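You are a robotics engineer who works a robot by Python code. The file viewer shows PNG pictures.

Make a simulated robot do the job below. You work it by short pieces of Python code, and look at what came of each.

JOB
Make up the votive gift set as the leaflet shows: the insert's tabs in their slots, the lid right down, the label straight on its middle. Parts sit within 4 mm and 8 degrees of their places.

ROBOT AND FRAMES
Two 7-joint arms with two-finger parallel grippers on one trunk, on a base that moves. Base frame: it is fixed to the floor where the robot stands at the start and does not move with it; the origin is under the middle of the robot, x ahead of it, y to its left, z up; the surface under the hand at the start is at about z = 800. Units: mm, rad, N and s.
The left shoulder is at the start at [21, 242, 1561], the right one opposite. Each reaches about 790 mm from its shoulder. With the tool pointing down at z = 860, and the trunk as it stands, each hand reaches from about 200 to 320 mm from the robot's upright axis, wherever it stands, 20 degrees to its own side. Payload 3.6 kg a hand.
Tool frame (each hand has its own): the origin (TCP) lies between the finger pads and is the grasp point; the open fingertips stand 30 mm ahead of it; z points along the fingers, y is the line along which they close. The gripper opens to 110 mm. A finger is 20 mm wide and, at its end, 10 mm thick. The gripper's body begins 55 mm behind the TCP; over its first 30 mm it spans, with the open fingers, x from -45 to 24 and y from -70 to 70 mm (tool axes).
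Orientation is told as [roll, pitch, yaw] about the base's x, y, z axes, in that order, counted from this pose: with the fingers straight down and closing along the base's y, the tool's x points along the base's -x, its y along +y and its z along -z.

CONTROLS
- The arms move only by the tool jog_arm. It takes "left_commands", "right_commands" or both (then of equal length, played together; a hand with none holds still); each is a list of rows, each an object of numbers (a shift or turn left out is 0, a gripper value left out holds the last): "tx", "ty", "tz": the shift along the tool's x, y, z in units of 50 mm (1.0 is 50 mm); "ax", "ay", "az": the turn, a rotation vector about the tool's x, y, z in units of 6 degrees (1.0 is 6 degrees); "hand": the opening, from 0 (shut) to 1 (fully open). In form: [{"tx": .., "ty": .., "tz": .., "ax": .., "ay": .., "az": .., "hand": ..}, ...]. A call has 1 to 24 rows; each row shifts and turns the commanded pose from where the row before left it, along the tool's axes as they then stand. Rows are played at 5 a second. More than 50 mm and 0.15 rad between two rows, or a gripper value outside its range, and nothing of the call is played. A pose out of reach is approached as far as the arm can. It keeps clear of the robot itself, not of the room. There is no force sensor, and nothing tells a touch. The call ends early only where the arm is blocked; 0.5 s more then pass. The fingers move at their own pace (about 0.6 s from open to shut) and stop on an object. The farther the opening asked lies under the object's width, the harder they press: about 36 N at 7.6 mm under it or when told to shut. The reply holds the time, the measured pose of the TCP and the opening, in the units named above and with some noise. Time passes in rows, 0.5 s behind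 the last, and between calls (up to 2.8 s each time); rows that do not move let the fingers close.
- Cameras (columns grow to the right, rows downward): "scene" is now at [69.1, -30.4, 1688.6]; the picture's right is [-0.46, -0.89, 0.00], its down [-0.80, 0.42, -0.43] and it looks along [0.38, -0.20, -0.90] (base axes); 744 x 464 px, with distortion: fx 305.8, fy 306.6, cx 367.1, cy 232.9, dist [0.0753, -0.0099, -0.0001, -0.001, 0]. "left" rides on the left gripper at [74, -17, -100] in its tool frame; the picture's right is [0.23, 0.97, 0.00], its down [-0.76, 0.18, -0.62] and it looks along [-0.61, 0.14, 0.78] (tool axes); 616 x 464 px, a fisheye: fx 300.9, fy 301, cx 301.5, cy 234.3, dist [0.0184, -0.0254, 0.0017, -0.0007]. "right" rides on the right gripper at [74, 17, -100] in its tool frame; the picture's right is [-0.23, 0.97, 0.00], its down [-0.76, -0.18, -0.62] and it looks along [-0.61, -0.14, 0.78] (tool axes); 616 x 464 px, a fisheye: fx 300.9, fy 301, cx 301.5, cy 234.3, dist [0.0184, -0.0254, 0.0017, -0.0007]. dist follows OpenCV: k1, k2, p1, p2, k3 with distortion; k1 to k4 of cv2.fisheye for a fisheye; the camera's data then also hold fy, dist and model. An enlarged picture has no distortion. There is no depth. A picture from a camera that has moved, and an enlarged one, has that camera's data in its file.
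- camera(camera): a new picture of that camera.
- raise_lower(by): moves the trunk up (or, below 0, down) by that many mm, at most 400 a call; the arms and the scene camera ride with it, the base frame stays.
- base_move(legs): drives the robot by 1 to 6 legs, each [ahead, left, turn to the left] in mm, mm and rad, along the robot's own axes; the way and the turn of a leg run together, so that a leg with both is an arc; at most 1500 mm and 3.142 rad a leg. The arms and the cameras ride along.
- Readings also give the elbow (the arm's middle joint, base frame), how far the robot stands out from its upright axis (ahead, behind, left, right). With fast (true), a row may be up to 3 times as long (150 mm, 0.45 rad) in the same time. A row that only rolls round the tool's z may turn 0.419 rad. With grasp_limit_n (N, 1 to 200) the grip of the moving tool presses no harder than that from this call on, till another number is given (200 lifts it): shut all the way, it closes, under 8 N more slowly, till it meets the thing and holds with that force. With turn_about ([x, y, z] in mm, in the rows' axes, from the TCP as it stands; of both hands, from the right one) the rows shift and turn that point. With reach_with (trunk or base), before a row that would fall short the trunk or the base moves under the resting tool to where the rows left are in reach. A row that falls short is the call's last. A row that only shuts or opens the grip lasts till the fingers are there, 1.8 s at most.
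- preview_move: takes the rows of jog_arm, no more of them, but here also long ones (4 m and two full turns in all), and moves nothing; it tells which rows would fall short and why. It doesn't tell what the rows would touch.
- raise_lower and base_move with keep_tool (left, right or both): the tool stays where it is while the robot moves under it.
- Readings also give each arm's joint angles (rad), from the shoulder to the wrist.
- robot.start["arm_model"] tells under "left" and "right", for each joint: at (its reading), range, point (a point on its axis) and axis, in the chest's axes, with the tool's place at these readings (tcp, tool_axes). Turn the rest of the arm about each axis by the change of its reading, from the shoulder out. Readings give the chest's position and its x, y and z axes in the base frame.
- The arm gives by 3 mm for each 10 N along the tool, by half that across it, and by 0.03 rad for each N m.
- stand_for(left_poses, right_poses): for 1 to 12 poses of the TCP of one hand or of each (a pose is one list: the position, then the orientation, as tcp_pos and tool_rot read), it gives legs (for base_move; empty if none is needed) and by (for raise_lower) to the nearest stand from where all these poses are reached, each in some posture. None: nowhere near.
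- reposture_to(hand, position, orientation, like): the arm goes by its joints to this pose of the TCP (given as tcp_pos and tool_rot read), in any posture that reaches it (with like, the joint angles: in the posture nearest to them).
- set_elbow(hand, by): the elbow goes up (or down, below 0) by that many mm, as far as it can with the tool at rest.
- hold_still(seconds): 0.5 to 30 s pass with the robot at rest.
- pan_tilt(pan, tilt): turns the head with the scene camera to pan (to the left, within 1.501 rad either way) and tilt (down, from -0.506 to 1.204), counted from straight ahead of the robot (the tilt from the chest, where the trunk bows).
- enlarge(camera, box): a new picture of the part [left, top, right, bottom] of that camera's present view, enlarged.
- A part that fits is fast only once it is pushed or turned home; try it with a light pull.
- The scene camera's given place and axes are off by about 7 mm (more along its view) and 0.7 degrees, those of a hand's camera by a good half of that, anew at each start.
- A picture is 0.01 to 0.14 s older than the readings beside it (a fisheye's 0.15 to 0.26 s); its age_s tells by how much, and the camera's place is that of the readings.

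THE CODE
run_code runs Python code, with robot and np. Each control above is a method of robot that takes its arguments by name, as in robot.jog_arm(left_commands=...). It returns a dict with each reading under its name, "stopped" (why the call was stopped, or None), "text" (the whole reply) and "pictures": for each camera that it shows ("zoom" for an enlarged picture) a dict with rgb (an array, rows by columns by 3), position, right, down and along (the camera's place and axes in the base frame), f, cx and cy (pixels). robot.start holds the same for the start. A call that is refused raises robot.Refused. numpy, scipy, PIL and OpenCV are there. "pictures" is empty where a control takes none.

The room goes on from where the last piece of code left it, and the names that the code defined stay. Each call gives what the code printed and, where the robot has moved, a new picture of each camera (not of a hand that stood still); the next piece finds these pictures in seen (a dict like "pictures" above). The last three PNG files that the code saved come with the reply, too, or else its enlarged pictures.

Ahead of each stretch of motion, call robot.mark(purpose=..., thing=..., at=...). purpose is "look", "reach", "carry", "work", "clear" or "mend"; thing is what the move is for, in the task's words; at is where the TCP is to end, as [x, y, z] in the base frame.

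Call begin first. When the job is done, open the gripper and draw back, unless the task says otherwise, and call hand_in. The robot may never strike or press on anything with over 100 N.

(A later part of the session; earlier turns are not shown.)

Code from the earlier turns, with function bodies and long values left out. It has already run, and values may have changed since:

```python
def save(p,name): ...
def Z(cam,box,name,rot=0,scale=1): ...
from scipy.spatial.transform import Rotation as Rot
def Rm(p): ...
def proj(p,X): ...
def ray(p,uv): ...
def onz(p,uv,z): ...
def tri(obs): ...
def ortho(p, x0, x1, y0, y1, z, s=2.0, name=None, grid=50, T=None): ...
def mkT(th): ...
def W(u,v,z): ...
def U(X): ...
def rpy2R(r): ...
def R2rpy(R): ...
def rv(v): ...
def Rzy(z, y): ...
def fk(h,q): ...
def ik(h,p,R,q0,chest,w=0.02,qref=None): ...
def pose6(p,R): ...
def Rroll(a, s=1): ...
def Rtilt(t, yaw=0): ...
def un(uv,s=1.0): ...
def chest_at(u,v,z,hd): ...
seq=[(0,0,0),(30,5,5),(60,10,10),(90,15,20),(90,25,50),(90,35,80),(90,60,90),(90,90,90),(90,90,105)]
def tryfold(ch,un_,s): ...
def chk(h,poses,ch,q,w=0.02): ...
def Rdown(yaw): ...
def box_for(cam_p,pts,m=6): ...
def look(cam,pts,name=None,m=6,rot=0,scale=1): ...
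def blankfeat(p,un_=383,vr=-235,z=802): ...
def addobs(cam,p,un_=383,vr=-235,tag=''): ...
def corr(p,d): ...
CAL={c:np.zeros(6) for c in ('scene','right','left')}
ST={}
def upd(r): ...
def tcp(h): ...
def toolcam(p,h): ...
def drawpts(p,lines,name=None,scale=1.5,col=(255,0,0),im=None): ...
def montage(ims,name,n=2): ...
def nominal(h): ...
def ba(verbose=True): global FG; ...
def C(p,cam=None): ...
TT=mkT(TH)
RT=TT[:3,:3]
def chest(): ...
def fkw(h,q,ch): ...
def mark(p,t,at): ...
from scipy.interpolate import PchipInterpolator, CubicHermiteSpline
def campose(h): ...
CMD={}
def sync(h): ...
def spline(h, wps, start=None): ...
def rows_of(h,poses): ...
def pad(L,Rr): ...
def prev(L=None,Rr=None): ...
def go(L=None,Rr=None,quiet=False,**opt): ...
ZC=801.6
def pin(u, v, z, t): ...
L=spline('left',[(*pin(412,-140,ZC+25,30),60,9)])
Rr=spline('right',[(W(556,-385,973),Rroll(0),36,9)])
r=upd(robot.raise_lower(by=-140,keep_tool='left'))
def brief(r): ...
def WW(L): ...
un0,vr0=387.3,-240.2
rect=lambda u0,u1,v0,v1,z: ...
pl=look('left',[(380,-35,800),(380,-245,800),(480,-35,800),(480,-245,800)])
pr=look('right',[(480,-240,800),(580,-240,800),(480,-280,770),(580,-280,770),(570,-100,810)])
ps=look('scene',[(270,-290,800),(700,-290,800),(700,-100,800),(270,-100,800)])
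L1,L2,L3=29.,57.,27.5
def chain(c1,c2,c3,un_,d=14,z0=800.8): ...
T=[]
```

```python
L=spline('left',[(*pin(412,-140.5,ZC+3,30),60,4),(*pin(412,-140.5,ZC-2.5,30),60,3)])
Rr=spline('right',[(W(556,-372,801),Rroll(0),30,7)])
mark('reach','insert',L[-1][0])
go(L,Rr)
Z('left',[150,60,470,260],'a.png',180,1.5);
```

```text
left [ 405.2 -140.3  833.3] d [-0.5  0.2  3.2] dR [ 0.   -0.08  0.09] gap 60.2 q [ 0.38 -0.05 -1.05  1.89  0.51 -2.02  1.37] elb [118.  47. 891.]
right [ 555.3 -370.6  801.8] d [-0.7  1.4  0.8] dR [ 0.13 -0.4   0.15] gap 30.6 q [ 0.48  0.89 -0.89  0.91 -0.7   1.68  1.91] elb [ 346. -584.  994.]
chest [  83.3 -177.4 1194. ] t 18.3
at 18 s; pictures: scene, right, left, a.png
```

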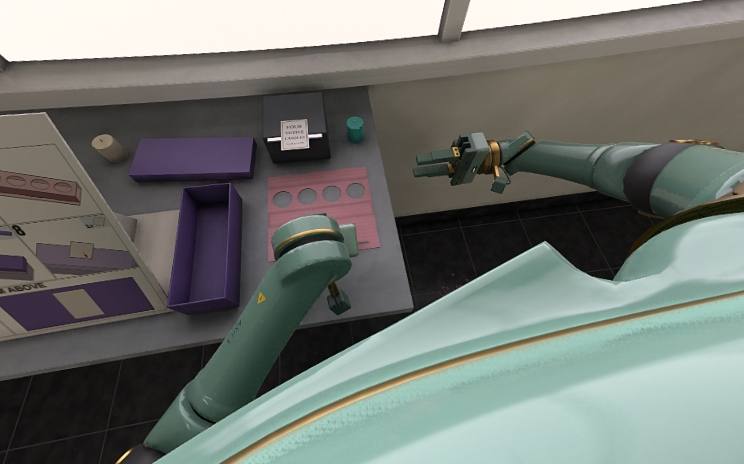

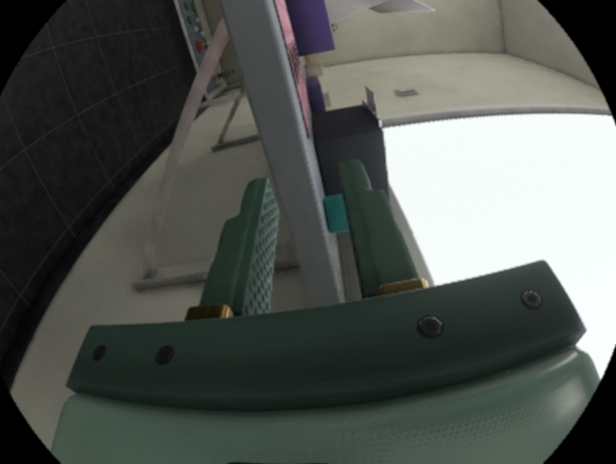

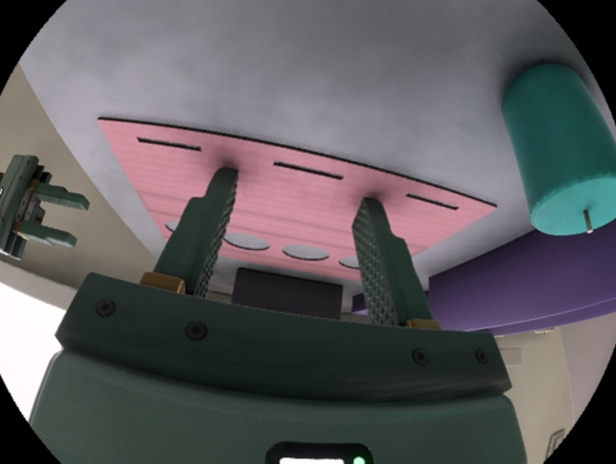

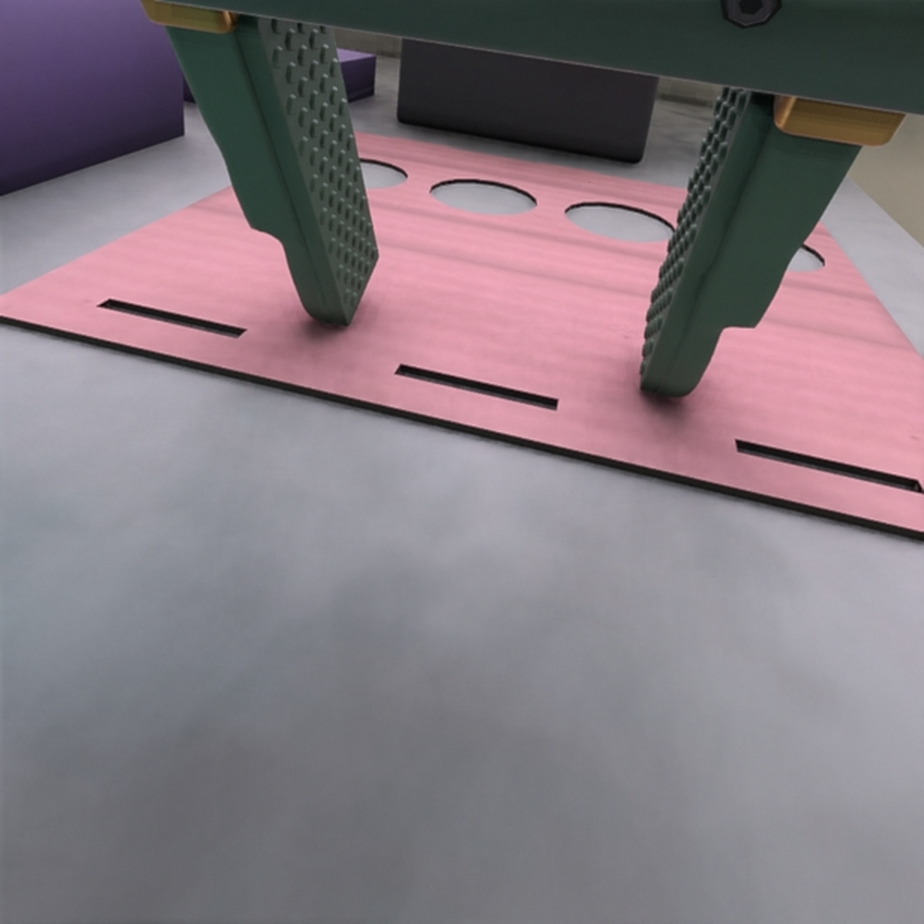

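```python
L=spline('left',[(*pin(412,-207.5,ZC-2.5,30),60,10)])
mark('work','insert',L[-1][0])
go(L)
pl=look('left',[(380,-100,800),(380,-312,800),(480,-100,800),(480,-312,800)])
ortho(C(pl),370,500,-330,-60,ZC,4,'a.png',grid=10,T=TT)
ps=look('scene',[(370,-320,800),(590,-320,800),(590,-90,800),(370,-90,800)])
ortho(C(ps),370,600,-330,-90,ZC,4,'c.png',grid=10,T=TT)
```

```text
left [ 404.5 -206.4  833.2] d [-1.1  1.1  3.1] dR [ 0.1  -0.31 -0.14] gap 60.2 q [ 0.51 -0.16 -1.25  1.73  0.57 -2.05  1.6 ] elb [158.  27. 909.]
right [ 555.4 -370.7  802. ] d [-0.6  1.3  1. ] dR [ 0.13 -0.4   0.03] gap 30.6 q [ 0.48  0.9  -0.89  0.92 -0.69  1.67  1.92] elb [ 343. -586.  998.]
chest [  82.7 -177.1 1191.6] t 20.9
at 21 s; pictures: scene, left, a.png, c.png
```

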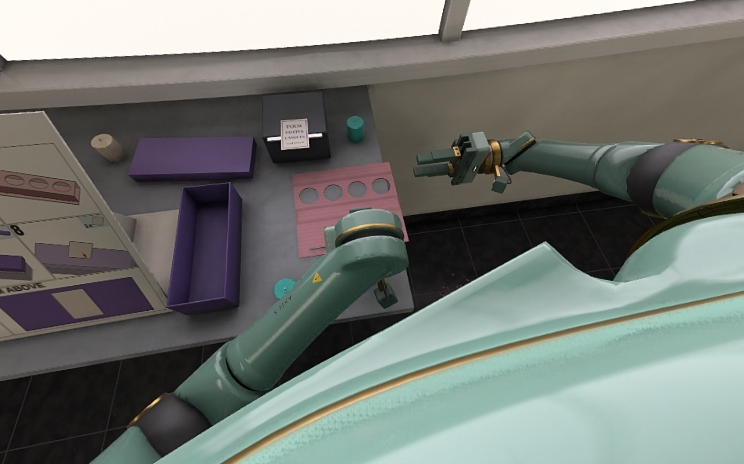

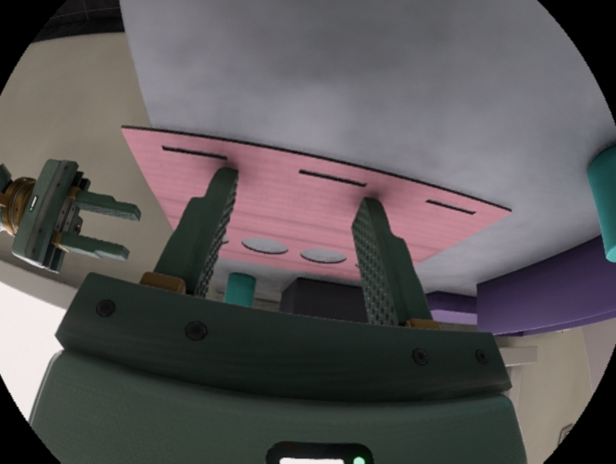

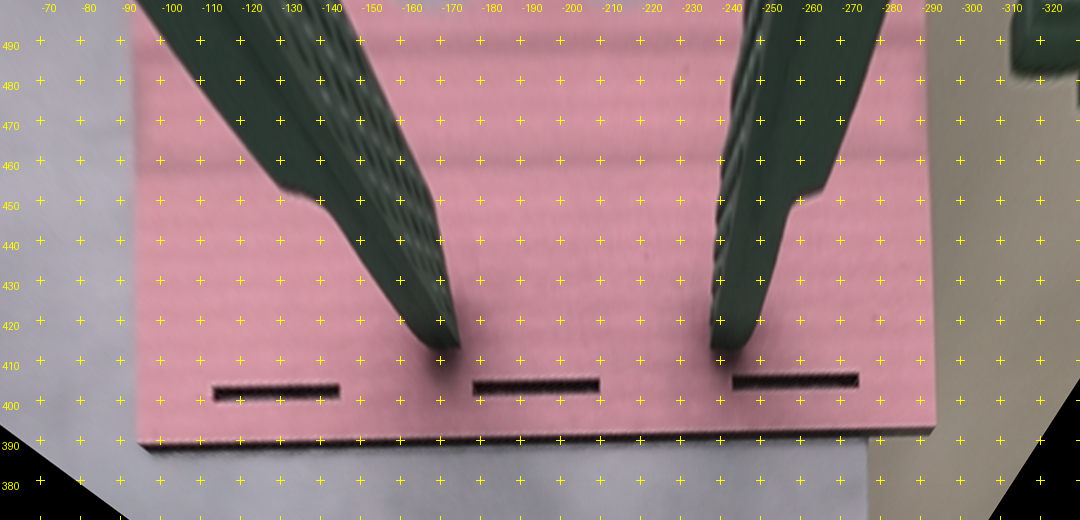

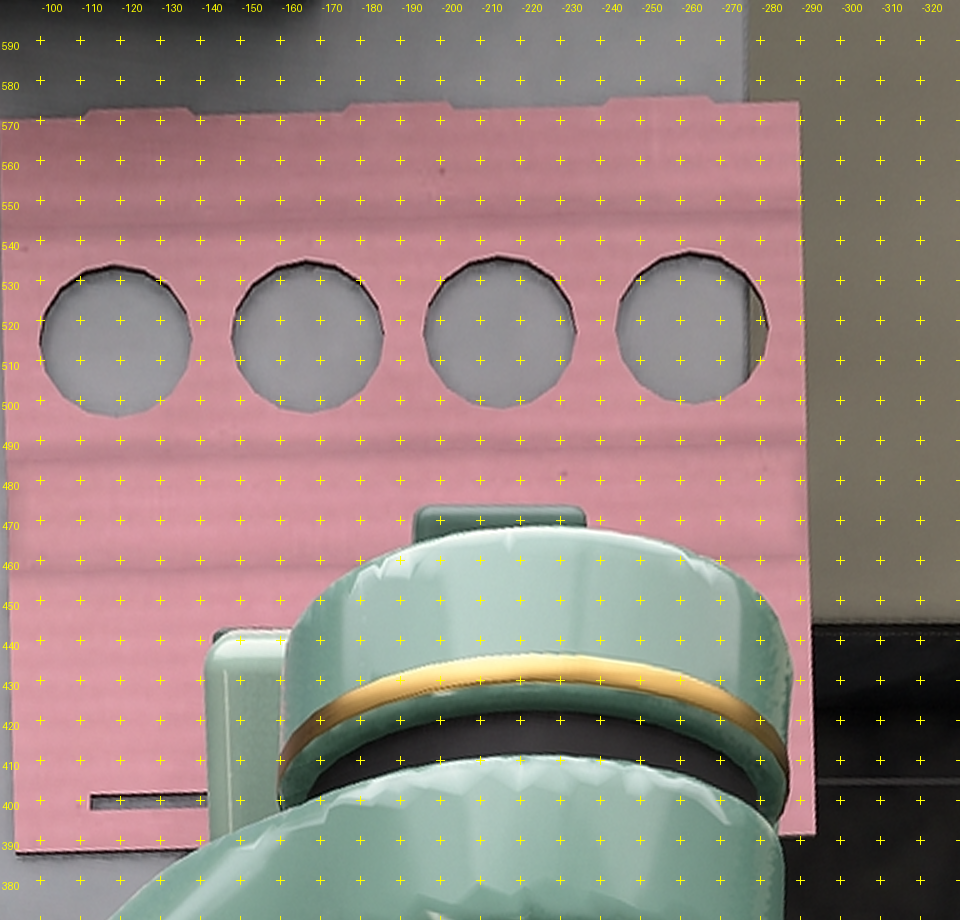

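```python
p,R=pin(412,-226.5,ZC-2.5,30); R=rv([0,0,np.radians(-1.6)])@R
L=spline('left',[(p,R,60,6)])
mark('work','insert',p)
go(L)
pl=look('left',[(380,-100,800),(380,-312,800),(480,-100,800),(480,-312,800)])
ortho(C(pl),370,500,-330,-60,ZC,4,'a.png',grid=10,T=TT)
ps=look('scene',[(370,-320,800),(590,-320,800),(590,-90,800),(370,-90,800)])
ortho(C(ps),370,600,-330,-90,ZC,4,'c.png',grid=10,T=TT)
```

```text
left [ 404.8 -225.6  832.2] d [-0.8  0.9  2.1] dR [ 0.24 -0.32  0.12] gap 60.1 q [ 0.56 -0.19 -1.3   1.68  0.6  -2.05  1.64] elb [173.  19. 916.]
right [ 555.4 -370.6  801.8] d [-0.6  1.4  0.8] dR [ 0.13 -0.4   0.03] gap 30.6 q [ 0.48  0.9  -0.89  0.93 -0.69  1.67  1.92] elb [ 343. -586.  998.]
chest [  83.  -177.  1191.3] t 22.5
at 22 s; pictures: scene, left, a.png, c.png
```

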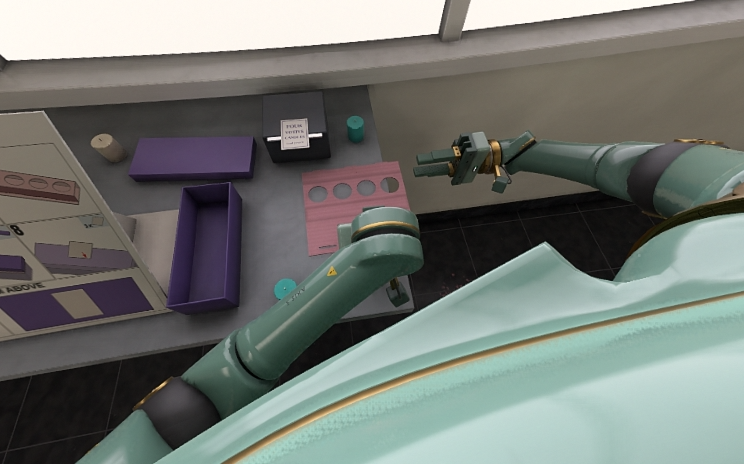

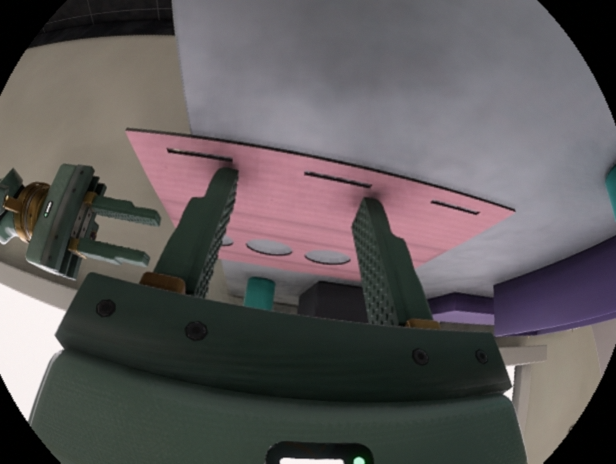

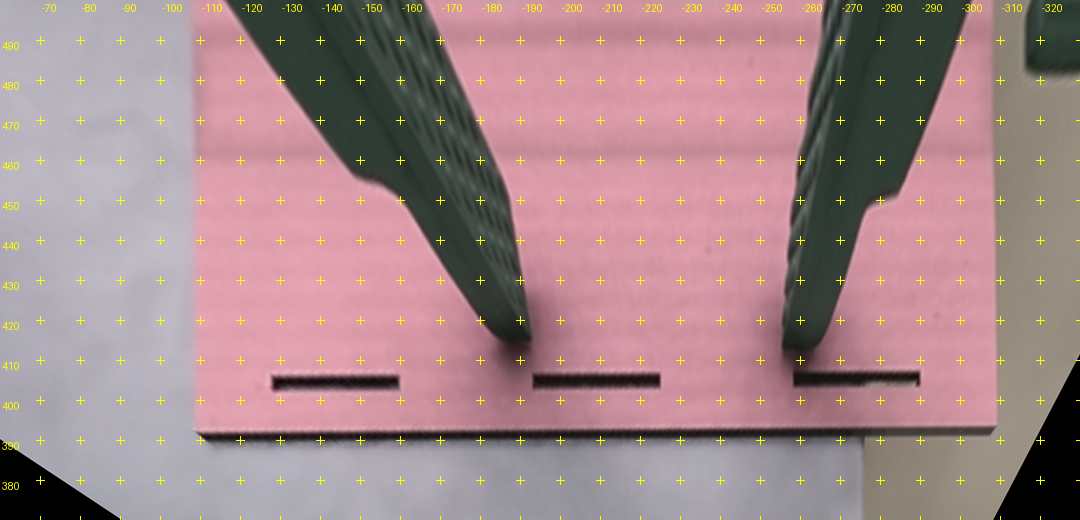

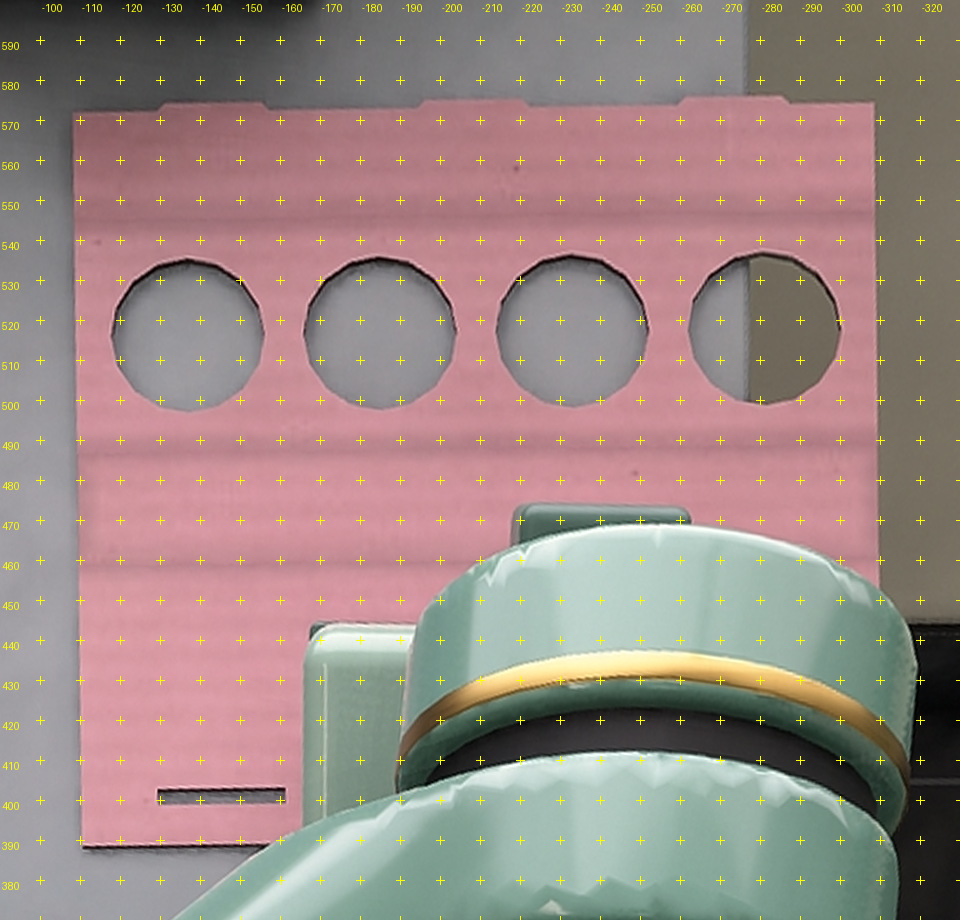

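```python
CMD['right']=(CMD['right'][0]+W(-0.6,1.3,0.8),rv(W(*np.radians([0.13,-0.4,0.05])))@CMD['right'][1])
YB=np.radians(0.55)
def Rr_(a): return rv([0,0,YB])@Rroll(a)
Rr=spline('right',[(W(560.3,-315.8,801.0),Rr_(0),14,7)])
mark('reach','insert',Rr[-1][0])
go(None,Rr)
def tcam(p,h):
    q=dict(p); q.update(nominal(h)); return corr(q,CAL[h])
def lookt(h,pts,m=6):
    c=robot.camera(camera=h)['pictures'][h]; b=box_for(tcam(c,h),pts,m)
    p=robot.enlarge(camera=h,box=b)['pictures']['zoom']; p['cam']=h; return p
pr=lookt('right',[(-20,-15,0),(-20,15,0),(50,-15,0),(50,15,40),(0,0,200)])
im=drawpts(tcam(pr,'right'),[[(-13.7,0,7),(100,0,7)],[(-13.7,0,7),(-13.7,0,207)]],None,1.6)
im=drawpts(C(pr),[rect(391.5,574,-308.6,-108.6,ZC)],'a.png',1.6,(0,0,255),im)
```

```text
left [ 404.9 -225.7  832.1] d [-0.8  0.8  2. ] dR [ 0.14 -0.31  0.06] gap 60.1 q [ 0.56 -0.19 -1.3   1.68  0.6  -2.04  1.64] elb [173.  19. 916.]
right [ 561.  -315.6  798.9] d [ 0.7  0.2 -2.1] dR [-0.33 -0.23  0.06] gap 14.3 q [ 0.51  0.84 -0.9   1.   -0.67  1.5   2.02] elb [ 347. -564.  984.]
chest [  82.9 -177.  1191.3] t 24.3
at 24 s; pictures: scene, right, a.png
```

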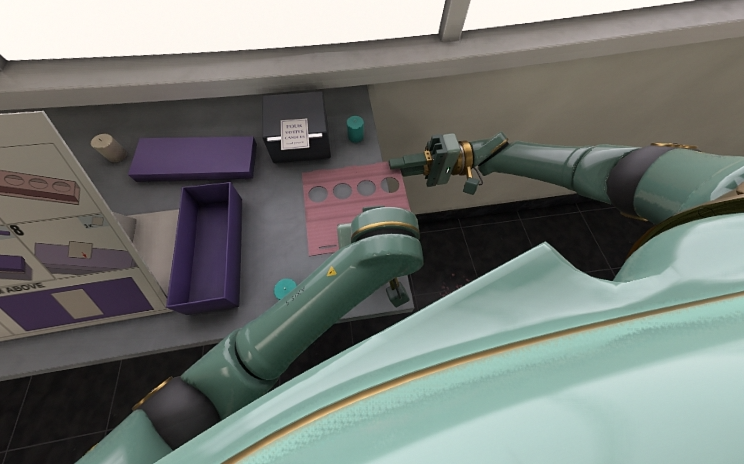

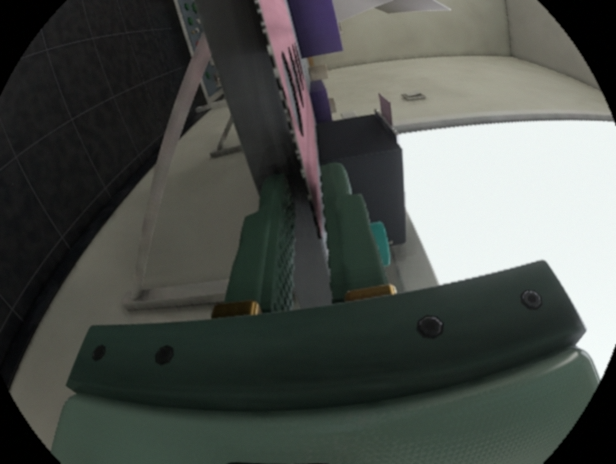

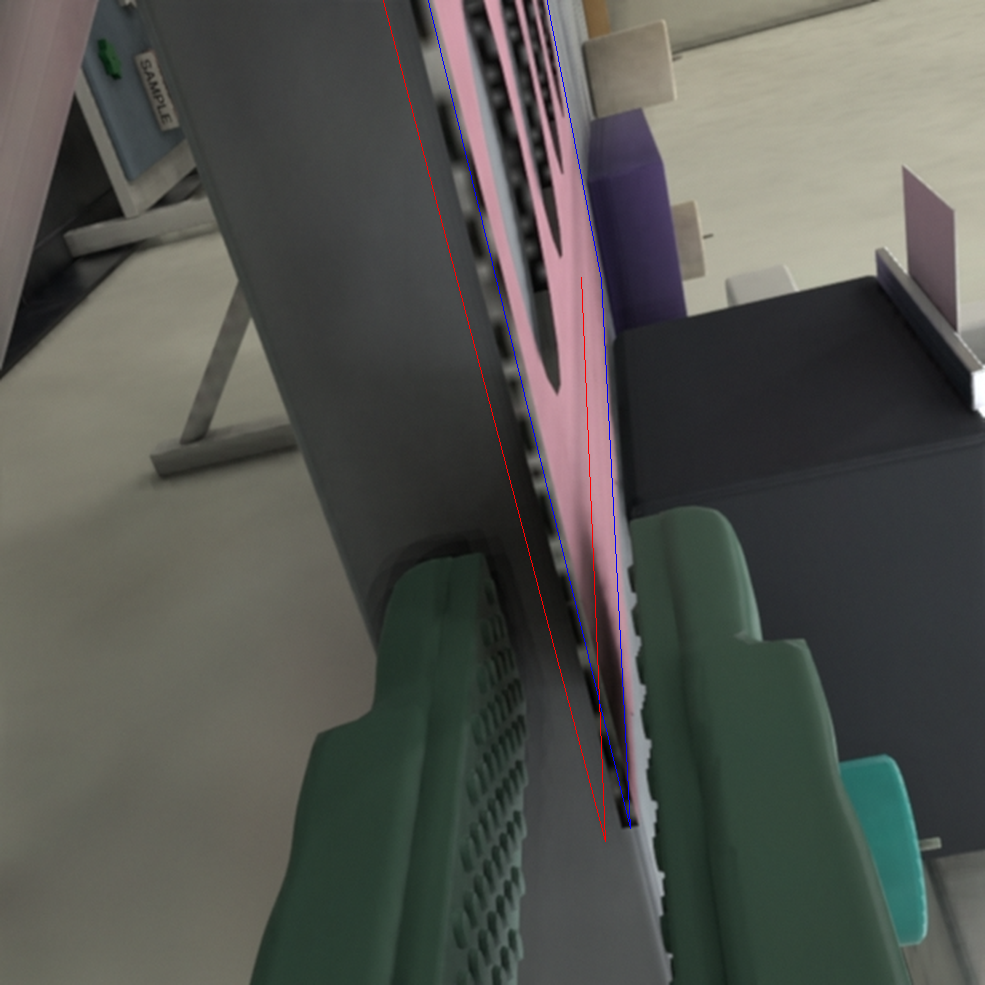

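```python
p=W(560.0,-315.8,803.2)
Rr=[(p,rv(W(np.radians(0.25),0,0))@Rr_(0),8),(p,rv(W(np.radians(0.25),0,0))@Rr_(0),0)]
Rr.append(Rr[-1])
mark('reach','insert',p)
go(None,Rr)
pr=lookt('right',[(-20,-15,0),(-20,15,0),(50,-15,0),(50,15,40),(0,0,200)])
im=drawpts(tcam(pr,'right'),[[(-13.7,0,7),(100,0,7)],[(-13.7,0,7),(-13.7,0,207)]],None,1.6)
im=drawpts(C(pr),[rect(391.5,574,-308.6,-108.6,ZC)],'a.png',1.6,(0,0,255),im)
ps=look('scene',[(500,-380,800),(590,-380,800),(590,-240,800),(500,-240,800)],'b.png')
```

```text
left [ 404.8 -225.9  832.1] d [-0.9  0.6  2. ] dR [ 0.09 -0.37 -0.03] gap 60.1 q [ 0.56 -0.19 -1.3   1.68  0.6  -2.04  1.64] elb [173.  19. 916.]
right [ 562.1 -317.1  801.6] d [ 2.1 -1.3 -1.6] dR [-0.13  0.17 -0.11] gap 1.1 q [ 0.51  0.84 -0.89  1.01 -0.66  1.5   2.03] elb [ 346. -570.  983.]
chest [  83.1 -177.  1191.3] t 24.9
at 25 s; pictures: scene, right, a.png, b.png
```

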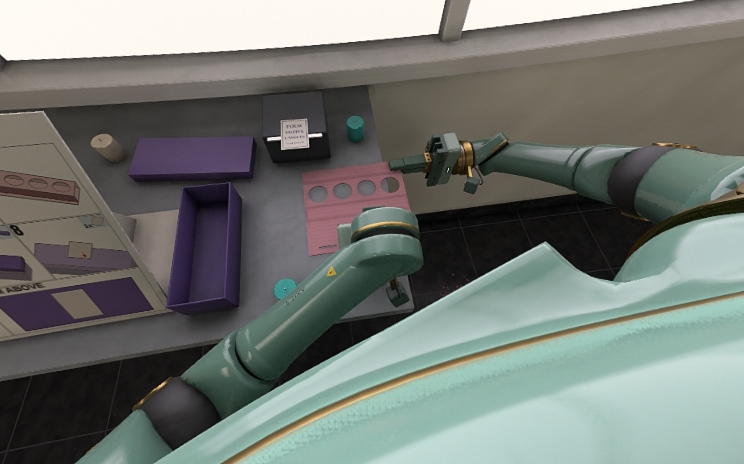

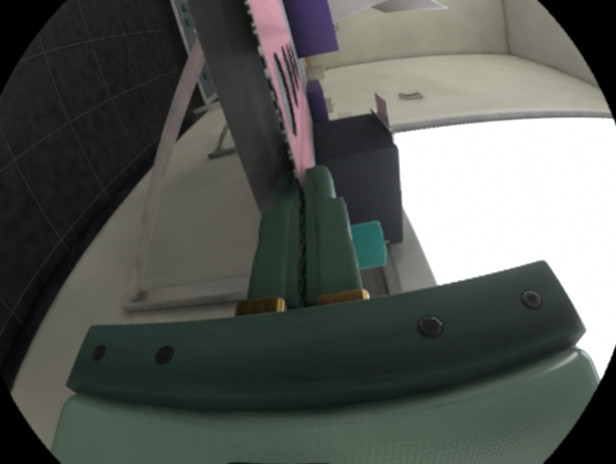

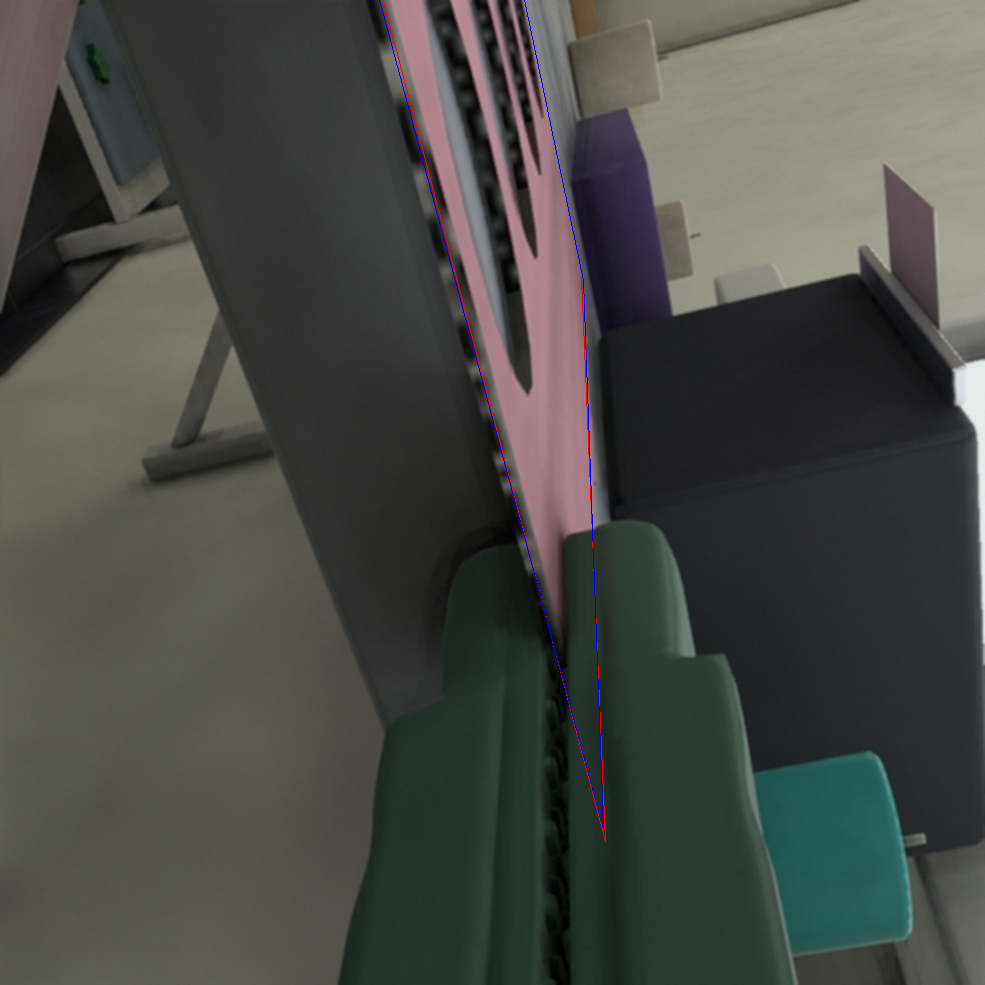

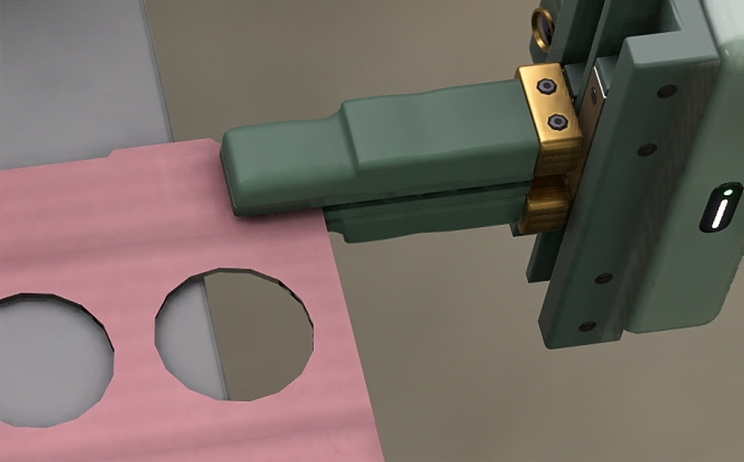

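```python
CMD['right']=(W(561.2,-316.3,801.3),Rr_(0))
# frame of the blank: origin at the near right corner, mid-thickness
BO=W(391.3,-308.6,800.9); RB=rv([0,0,YB])@RT
LB=69.3; DG=14.6
def chain2(c1,c2,c3,d=None):
    a=np.radians(np.cumsum([c1,c2,c3])); P=[np.array([0,0.]),np.array([LB,0.])]
    for L,t in zip((L1,L2,DG if d is None else d),a): P.append(P[-1]+L*np.array([np.cos(t),np.sin(t)]))
    return np.array(P)
def foldpose(c,du=0,dz=0):
    p=chain2(*c)[-1]; return BO+RB@np.array([p[0]+du,-9.3,p[1]+dz]),Rr_(sum(c)),None
print(U(foldpose((0,0,0))[0]))
def foldtraj(cs,ns,ease=(True,True)):
    t=np.r_[0,np.cumsum(ns)].astype(float); Y=np.array(cs,float); D=PchipInterpolator(t,Y).derivative()(t)
    D[0]=0; D[-1]=0
    f=CubicHermiteSpline(t,Y,D); return [foldpose(f(k)) for k in range(1,int(t[-1])+1)]
T=foldtraj([(0,0,0),(25,16,8),(58,22,22)],[9,10])
T2=foldtraj([(58,22,22),(76,22,62),(92,20,98)],[9,9])
prev(None,T+T2)
mark('work','insert',T[-1][0])
go(None,T)
def card_lines(c,BO_=None):
    P=chain2(*c,d=L3); o=BO if BO_ is None else BO_
    f=lambda p,v:o+RB@np.array([p[0],v,p[1]])
    return [[f(p,0) for p in P],[f(p,200) for p in P]]+[[f(p,0),f(p,200)] for p in P]
def lookw(cam,lines,name,m=8,rot=0,scale=1.5):
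    pts=[U(x) for L in lines for x in L]; p=look(cam,pts,m=m); im=drawpts(C(p),lines,None,scale).rotate(rot,expand=True); im.save(name); return p
cl=card_lines((58,22,22))
lookw('scene',cl,'a.png'); lookw('left',cl,'b.png',rot=180); lookw('right',cl,'c.png');
```

```text
[ 561.281 -316.269  800.9  ]
preview: every row is in reach
left [ 405.  -226.   832.1] d [-0.7  0.5  2. ] dR [ 0.14 -0.43  0.06] gap 60.1 q [ 0.56 -0.19 -1.31  1.68  0.6  -2.04  1.64] elb [173.  19. 916.]
right [ 481.5 -317.7  896.1] d [-1.4 -0.7  0.2] dR [-0.03  0.32 -0.22] gap 1.1 q [-0.06  1.06 -0.34  1.73 -0.65  1.13  0.56] elb [ 267. -654. 1026.]
chest [  82.8 -177.1 1191.3] t 29.0
at 29 s; pictures: scene, right, a.png, b.png, c.png
```

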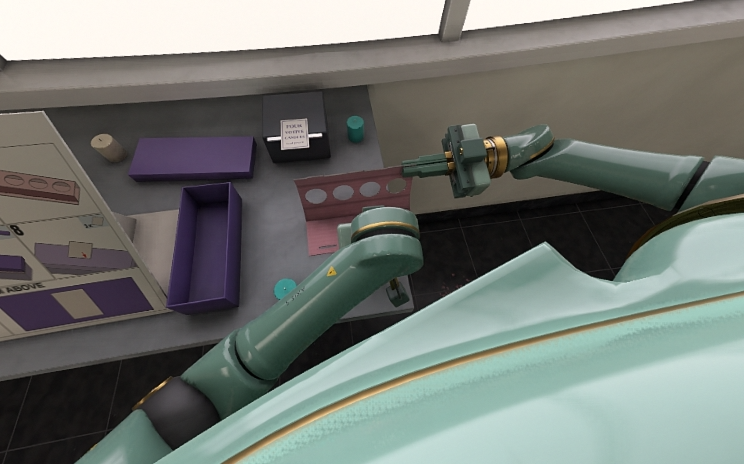

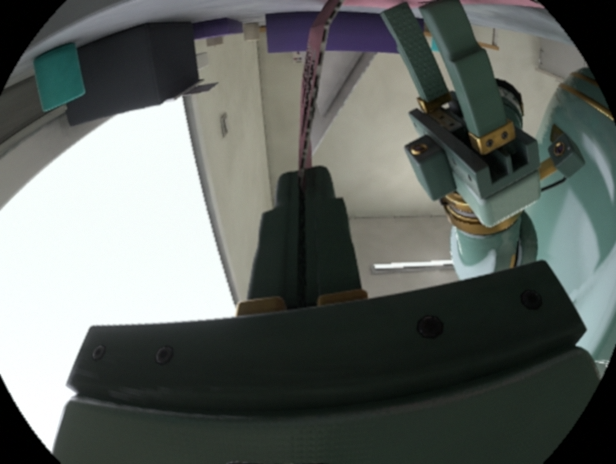

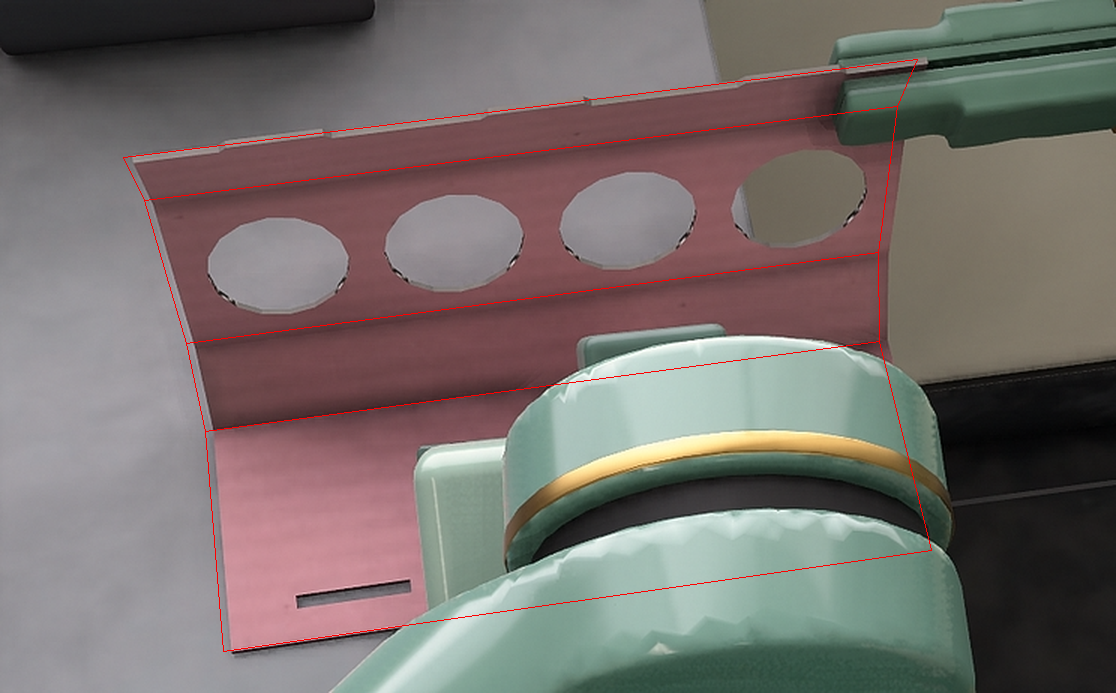

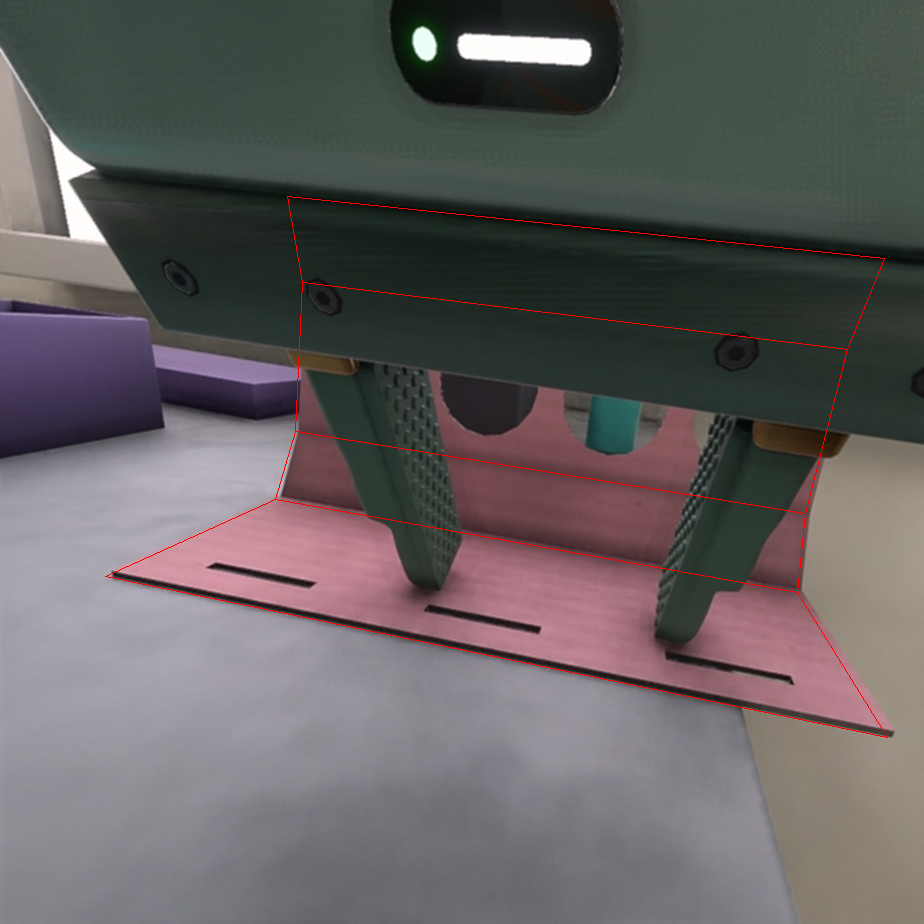

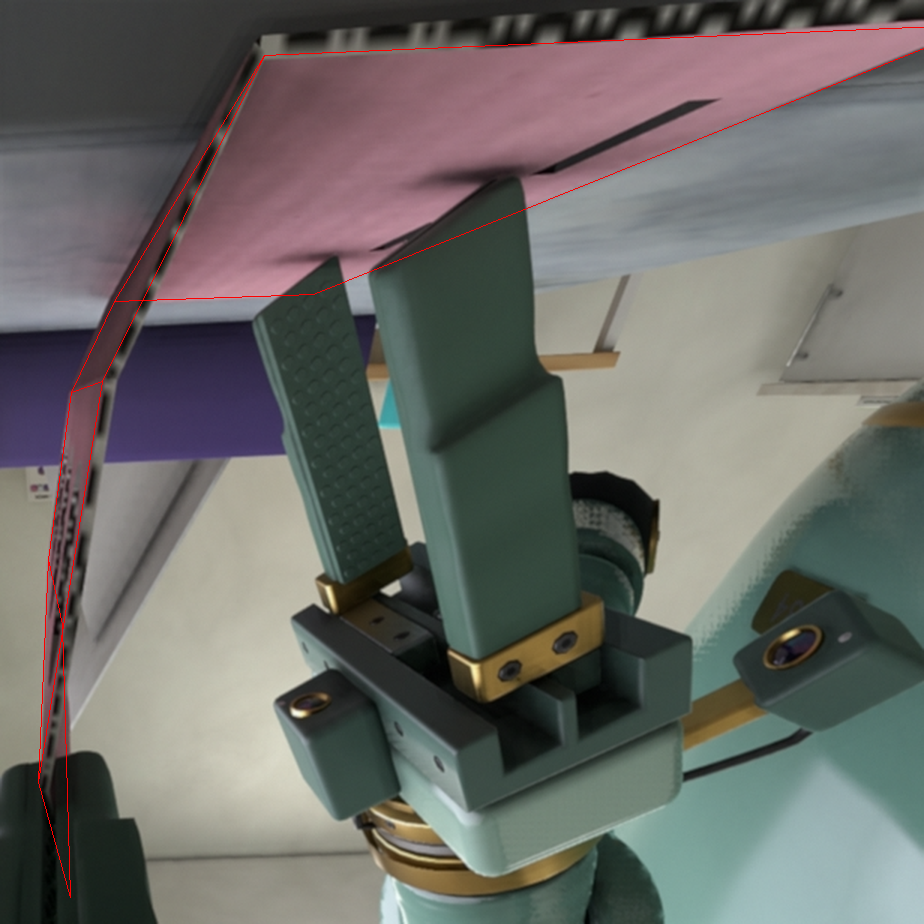

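```python
T2=foldtraj([(58,22,22),(80,21,55),(94,20,95)],[9,9])
mark('work','insert',T2[-1][0])
go(None,T2)
BO=W(391.3,-310.3,801.6)
def foldpose(c,du=0,dz=0):
    p=chain2(*c)[-1]; return BO+RB@np.array([p[0]+du,-7.6,p[1]+dz-0.7]),Rr_(sum(c)),None
cl=card_lines((94,20,95))
lookw('scene',cl,'a.png'); lookw('left',cl,'b.png',rot=180); lookw('right',cl,'c.png');
```

```text
left [ 404.9 -226.1  832.2] d [-0.8  0.4  2.1] dR [ 0.14 -0.31  0.06] gap 60.1 q [ 0.56 -0.19 -1.3   1.68  0.6  -2.04  1.64] elb [173.  19. 916.]
right [ 422.8 -319.1  876.6] d [ 0.1 -1.5  1.8] dR [0.16 0.07 0.17] gap 1.1 q [-0.34  0.77  0.01  1.84 -1.07  1.26 -1.18] elb [ 184. -628.  981.]
chest [  83.6 -177.5 1192.2] t 32.9
at 33 s; pictures: scene, right, a.png, b.png, c.png
```

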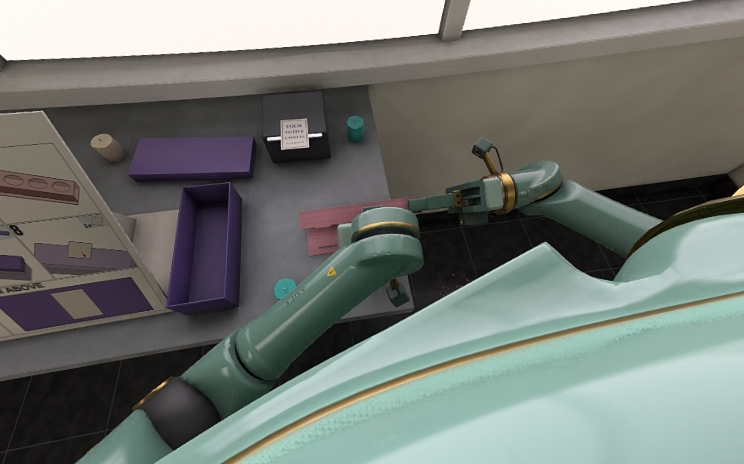

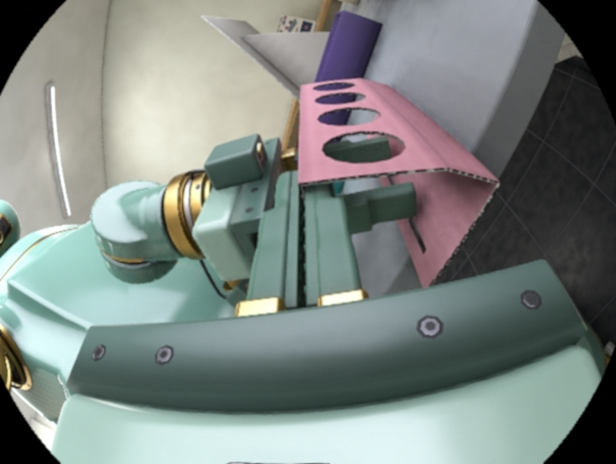

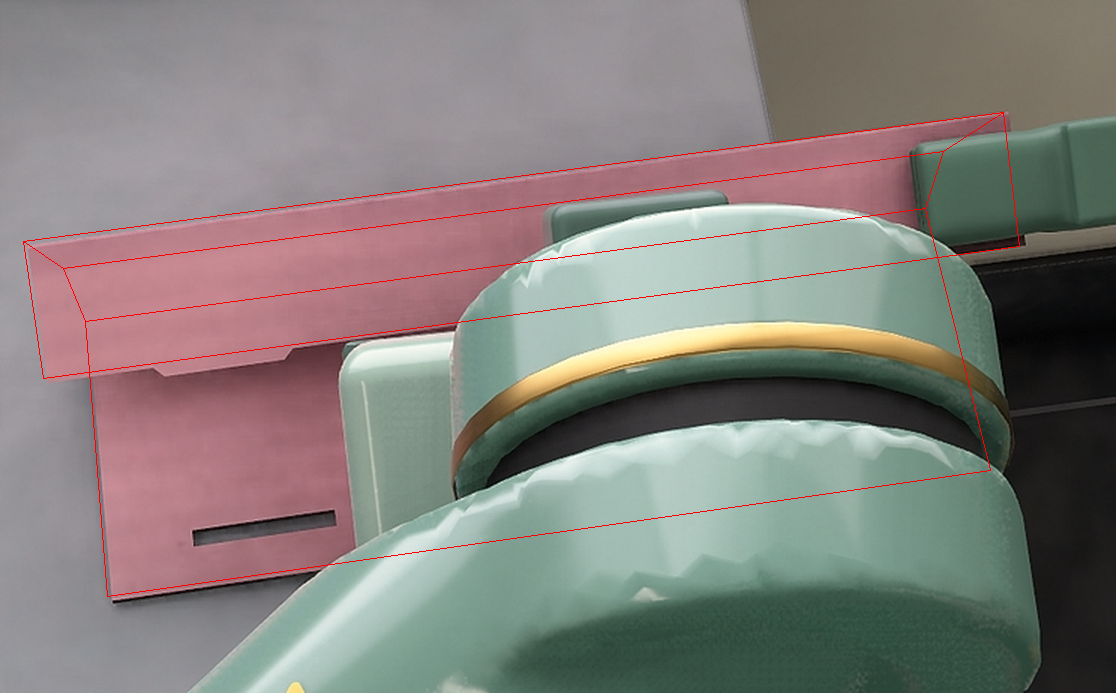

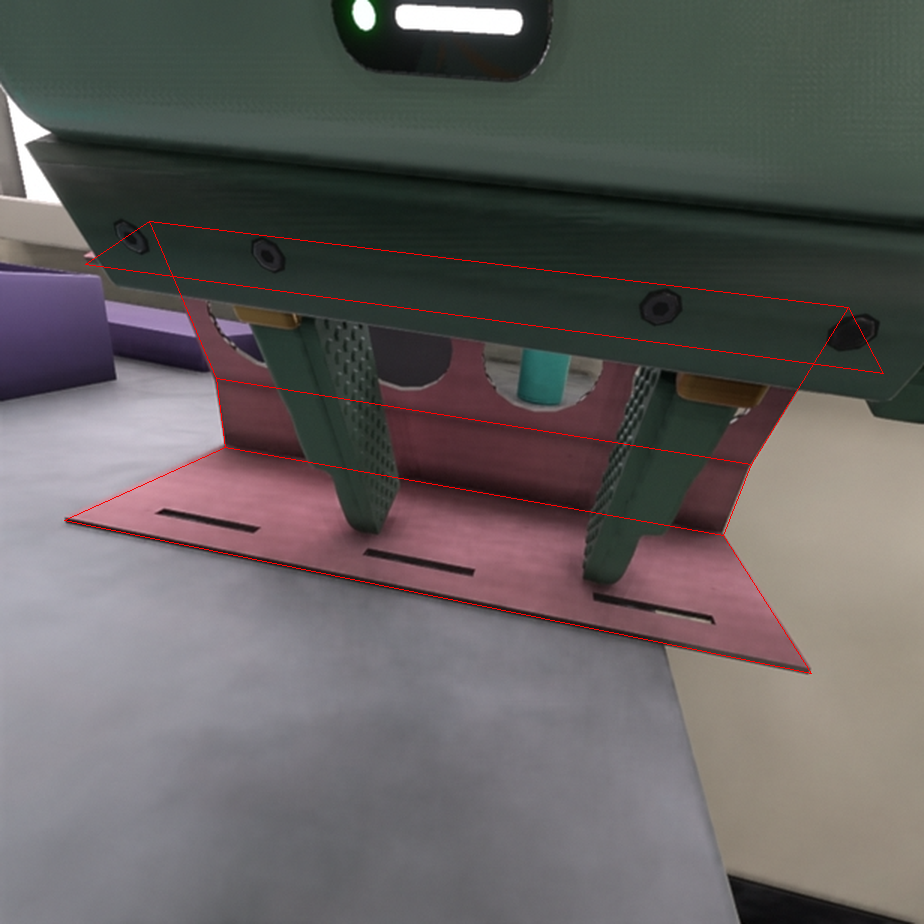

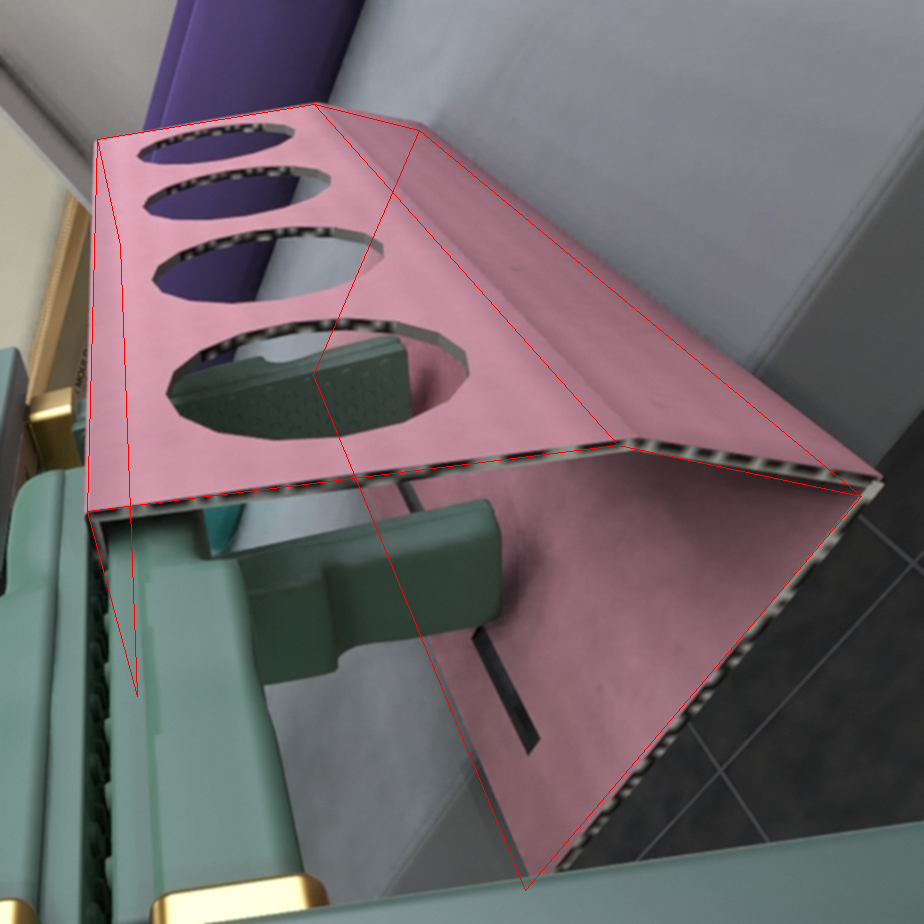

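```python
def boxlines(x0,x1,y0,y1,z0,z1):
    c=lambda z:[(x0,y0,z),(x1,y0,z),(x1,y1,z),(x0,y1,z),(x0,y0,z)]
    return [c(z0),c(z1)]+[[(x,y,z0),(x,y,z1)] for x in(x0,x1) for y in(y0,y1)]
def inw(h,lines,pose=None):
    p,R=pose or tcp(h); return [[p+R@np.array(x,float) for x in L] for L in lines]
GL=boxlines(-24,24,-62,62,-55,-68)+boxlines(-45,-24,-13,13,-64,-92)
lookw('right',inw('left',GL),'a.png',m=40);
```

```text
at 33 s; pictures: a.png
```

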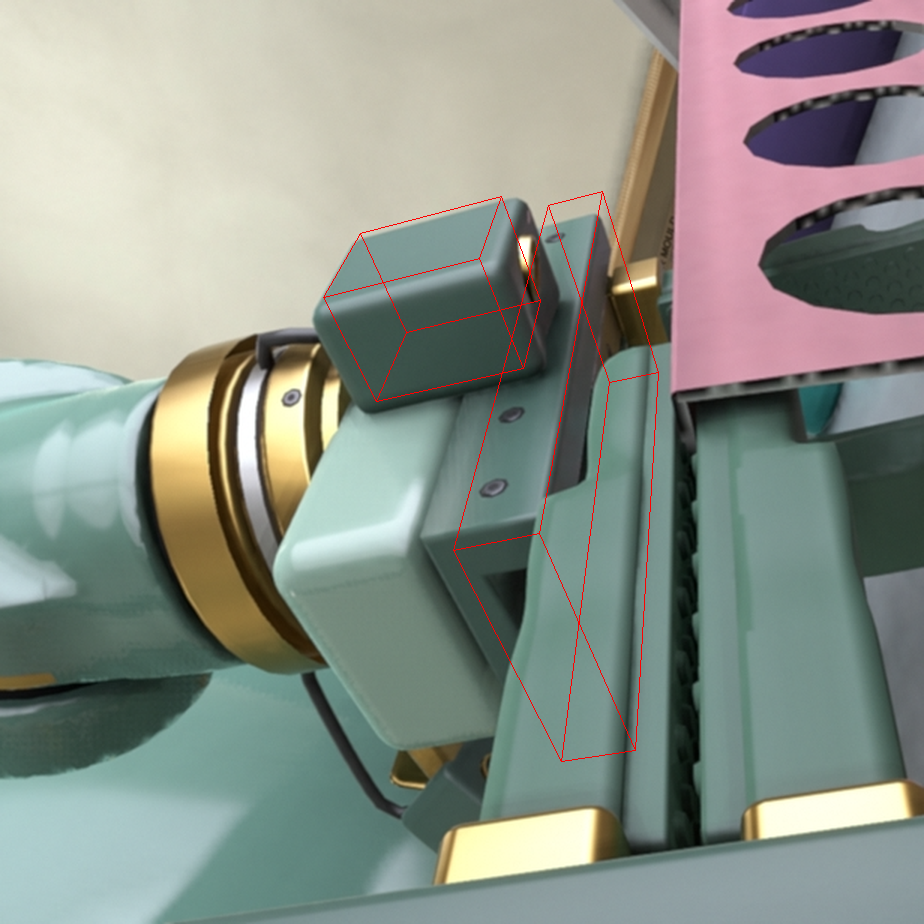

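```python
def Rl(t): return rv([0,0,YB])@Rtilt(t)
def pinl(u,v,z,t):
    R=Rl(t); return W(u,v,z)-R@np.array([10,0,30.]),R
L=spline('left',[(*pinl(408,-225,ZC+5,29),60,3),(*pinl(388,-217,ZC+8,16),60,4),(*pinl(379,-211,ZC+6,2),60,5)])
prev(L)
mark('reach','insert',L[-1][0])
go(L)
lookw('scene',cl,'a.png'); lookw('left',cl,'b.png',rot=180); lookw('right',cl,'c.png');
```

```text
preview: every row is in reach
left [ 388.3 -210.6  838.8] d [0.3 0.3 0.9] dR [ 0.17 -0.   -0.34] gap 60.2 q [ 0.99 -0.19 -1.43  1.51  1.56 -2.18  2.  ] elb [265.  49. 992.]
right [ 423.4 -318.4  875.6] d [ 0.7 -0.8  0.8] dR [ 0.16  0.12 -0.  ] gap 1.1 q [-0.34  0.77  0.    1.84 -1.07  1.26 -1.18] elb [ 181. -628.  975.]
chest [  83.9 -177.4 1192.3] t 36.2
at 36 s; pictures: scene, left, a.png, b.png, c.png
```

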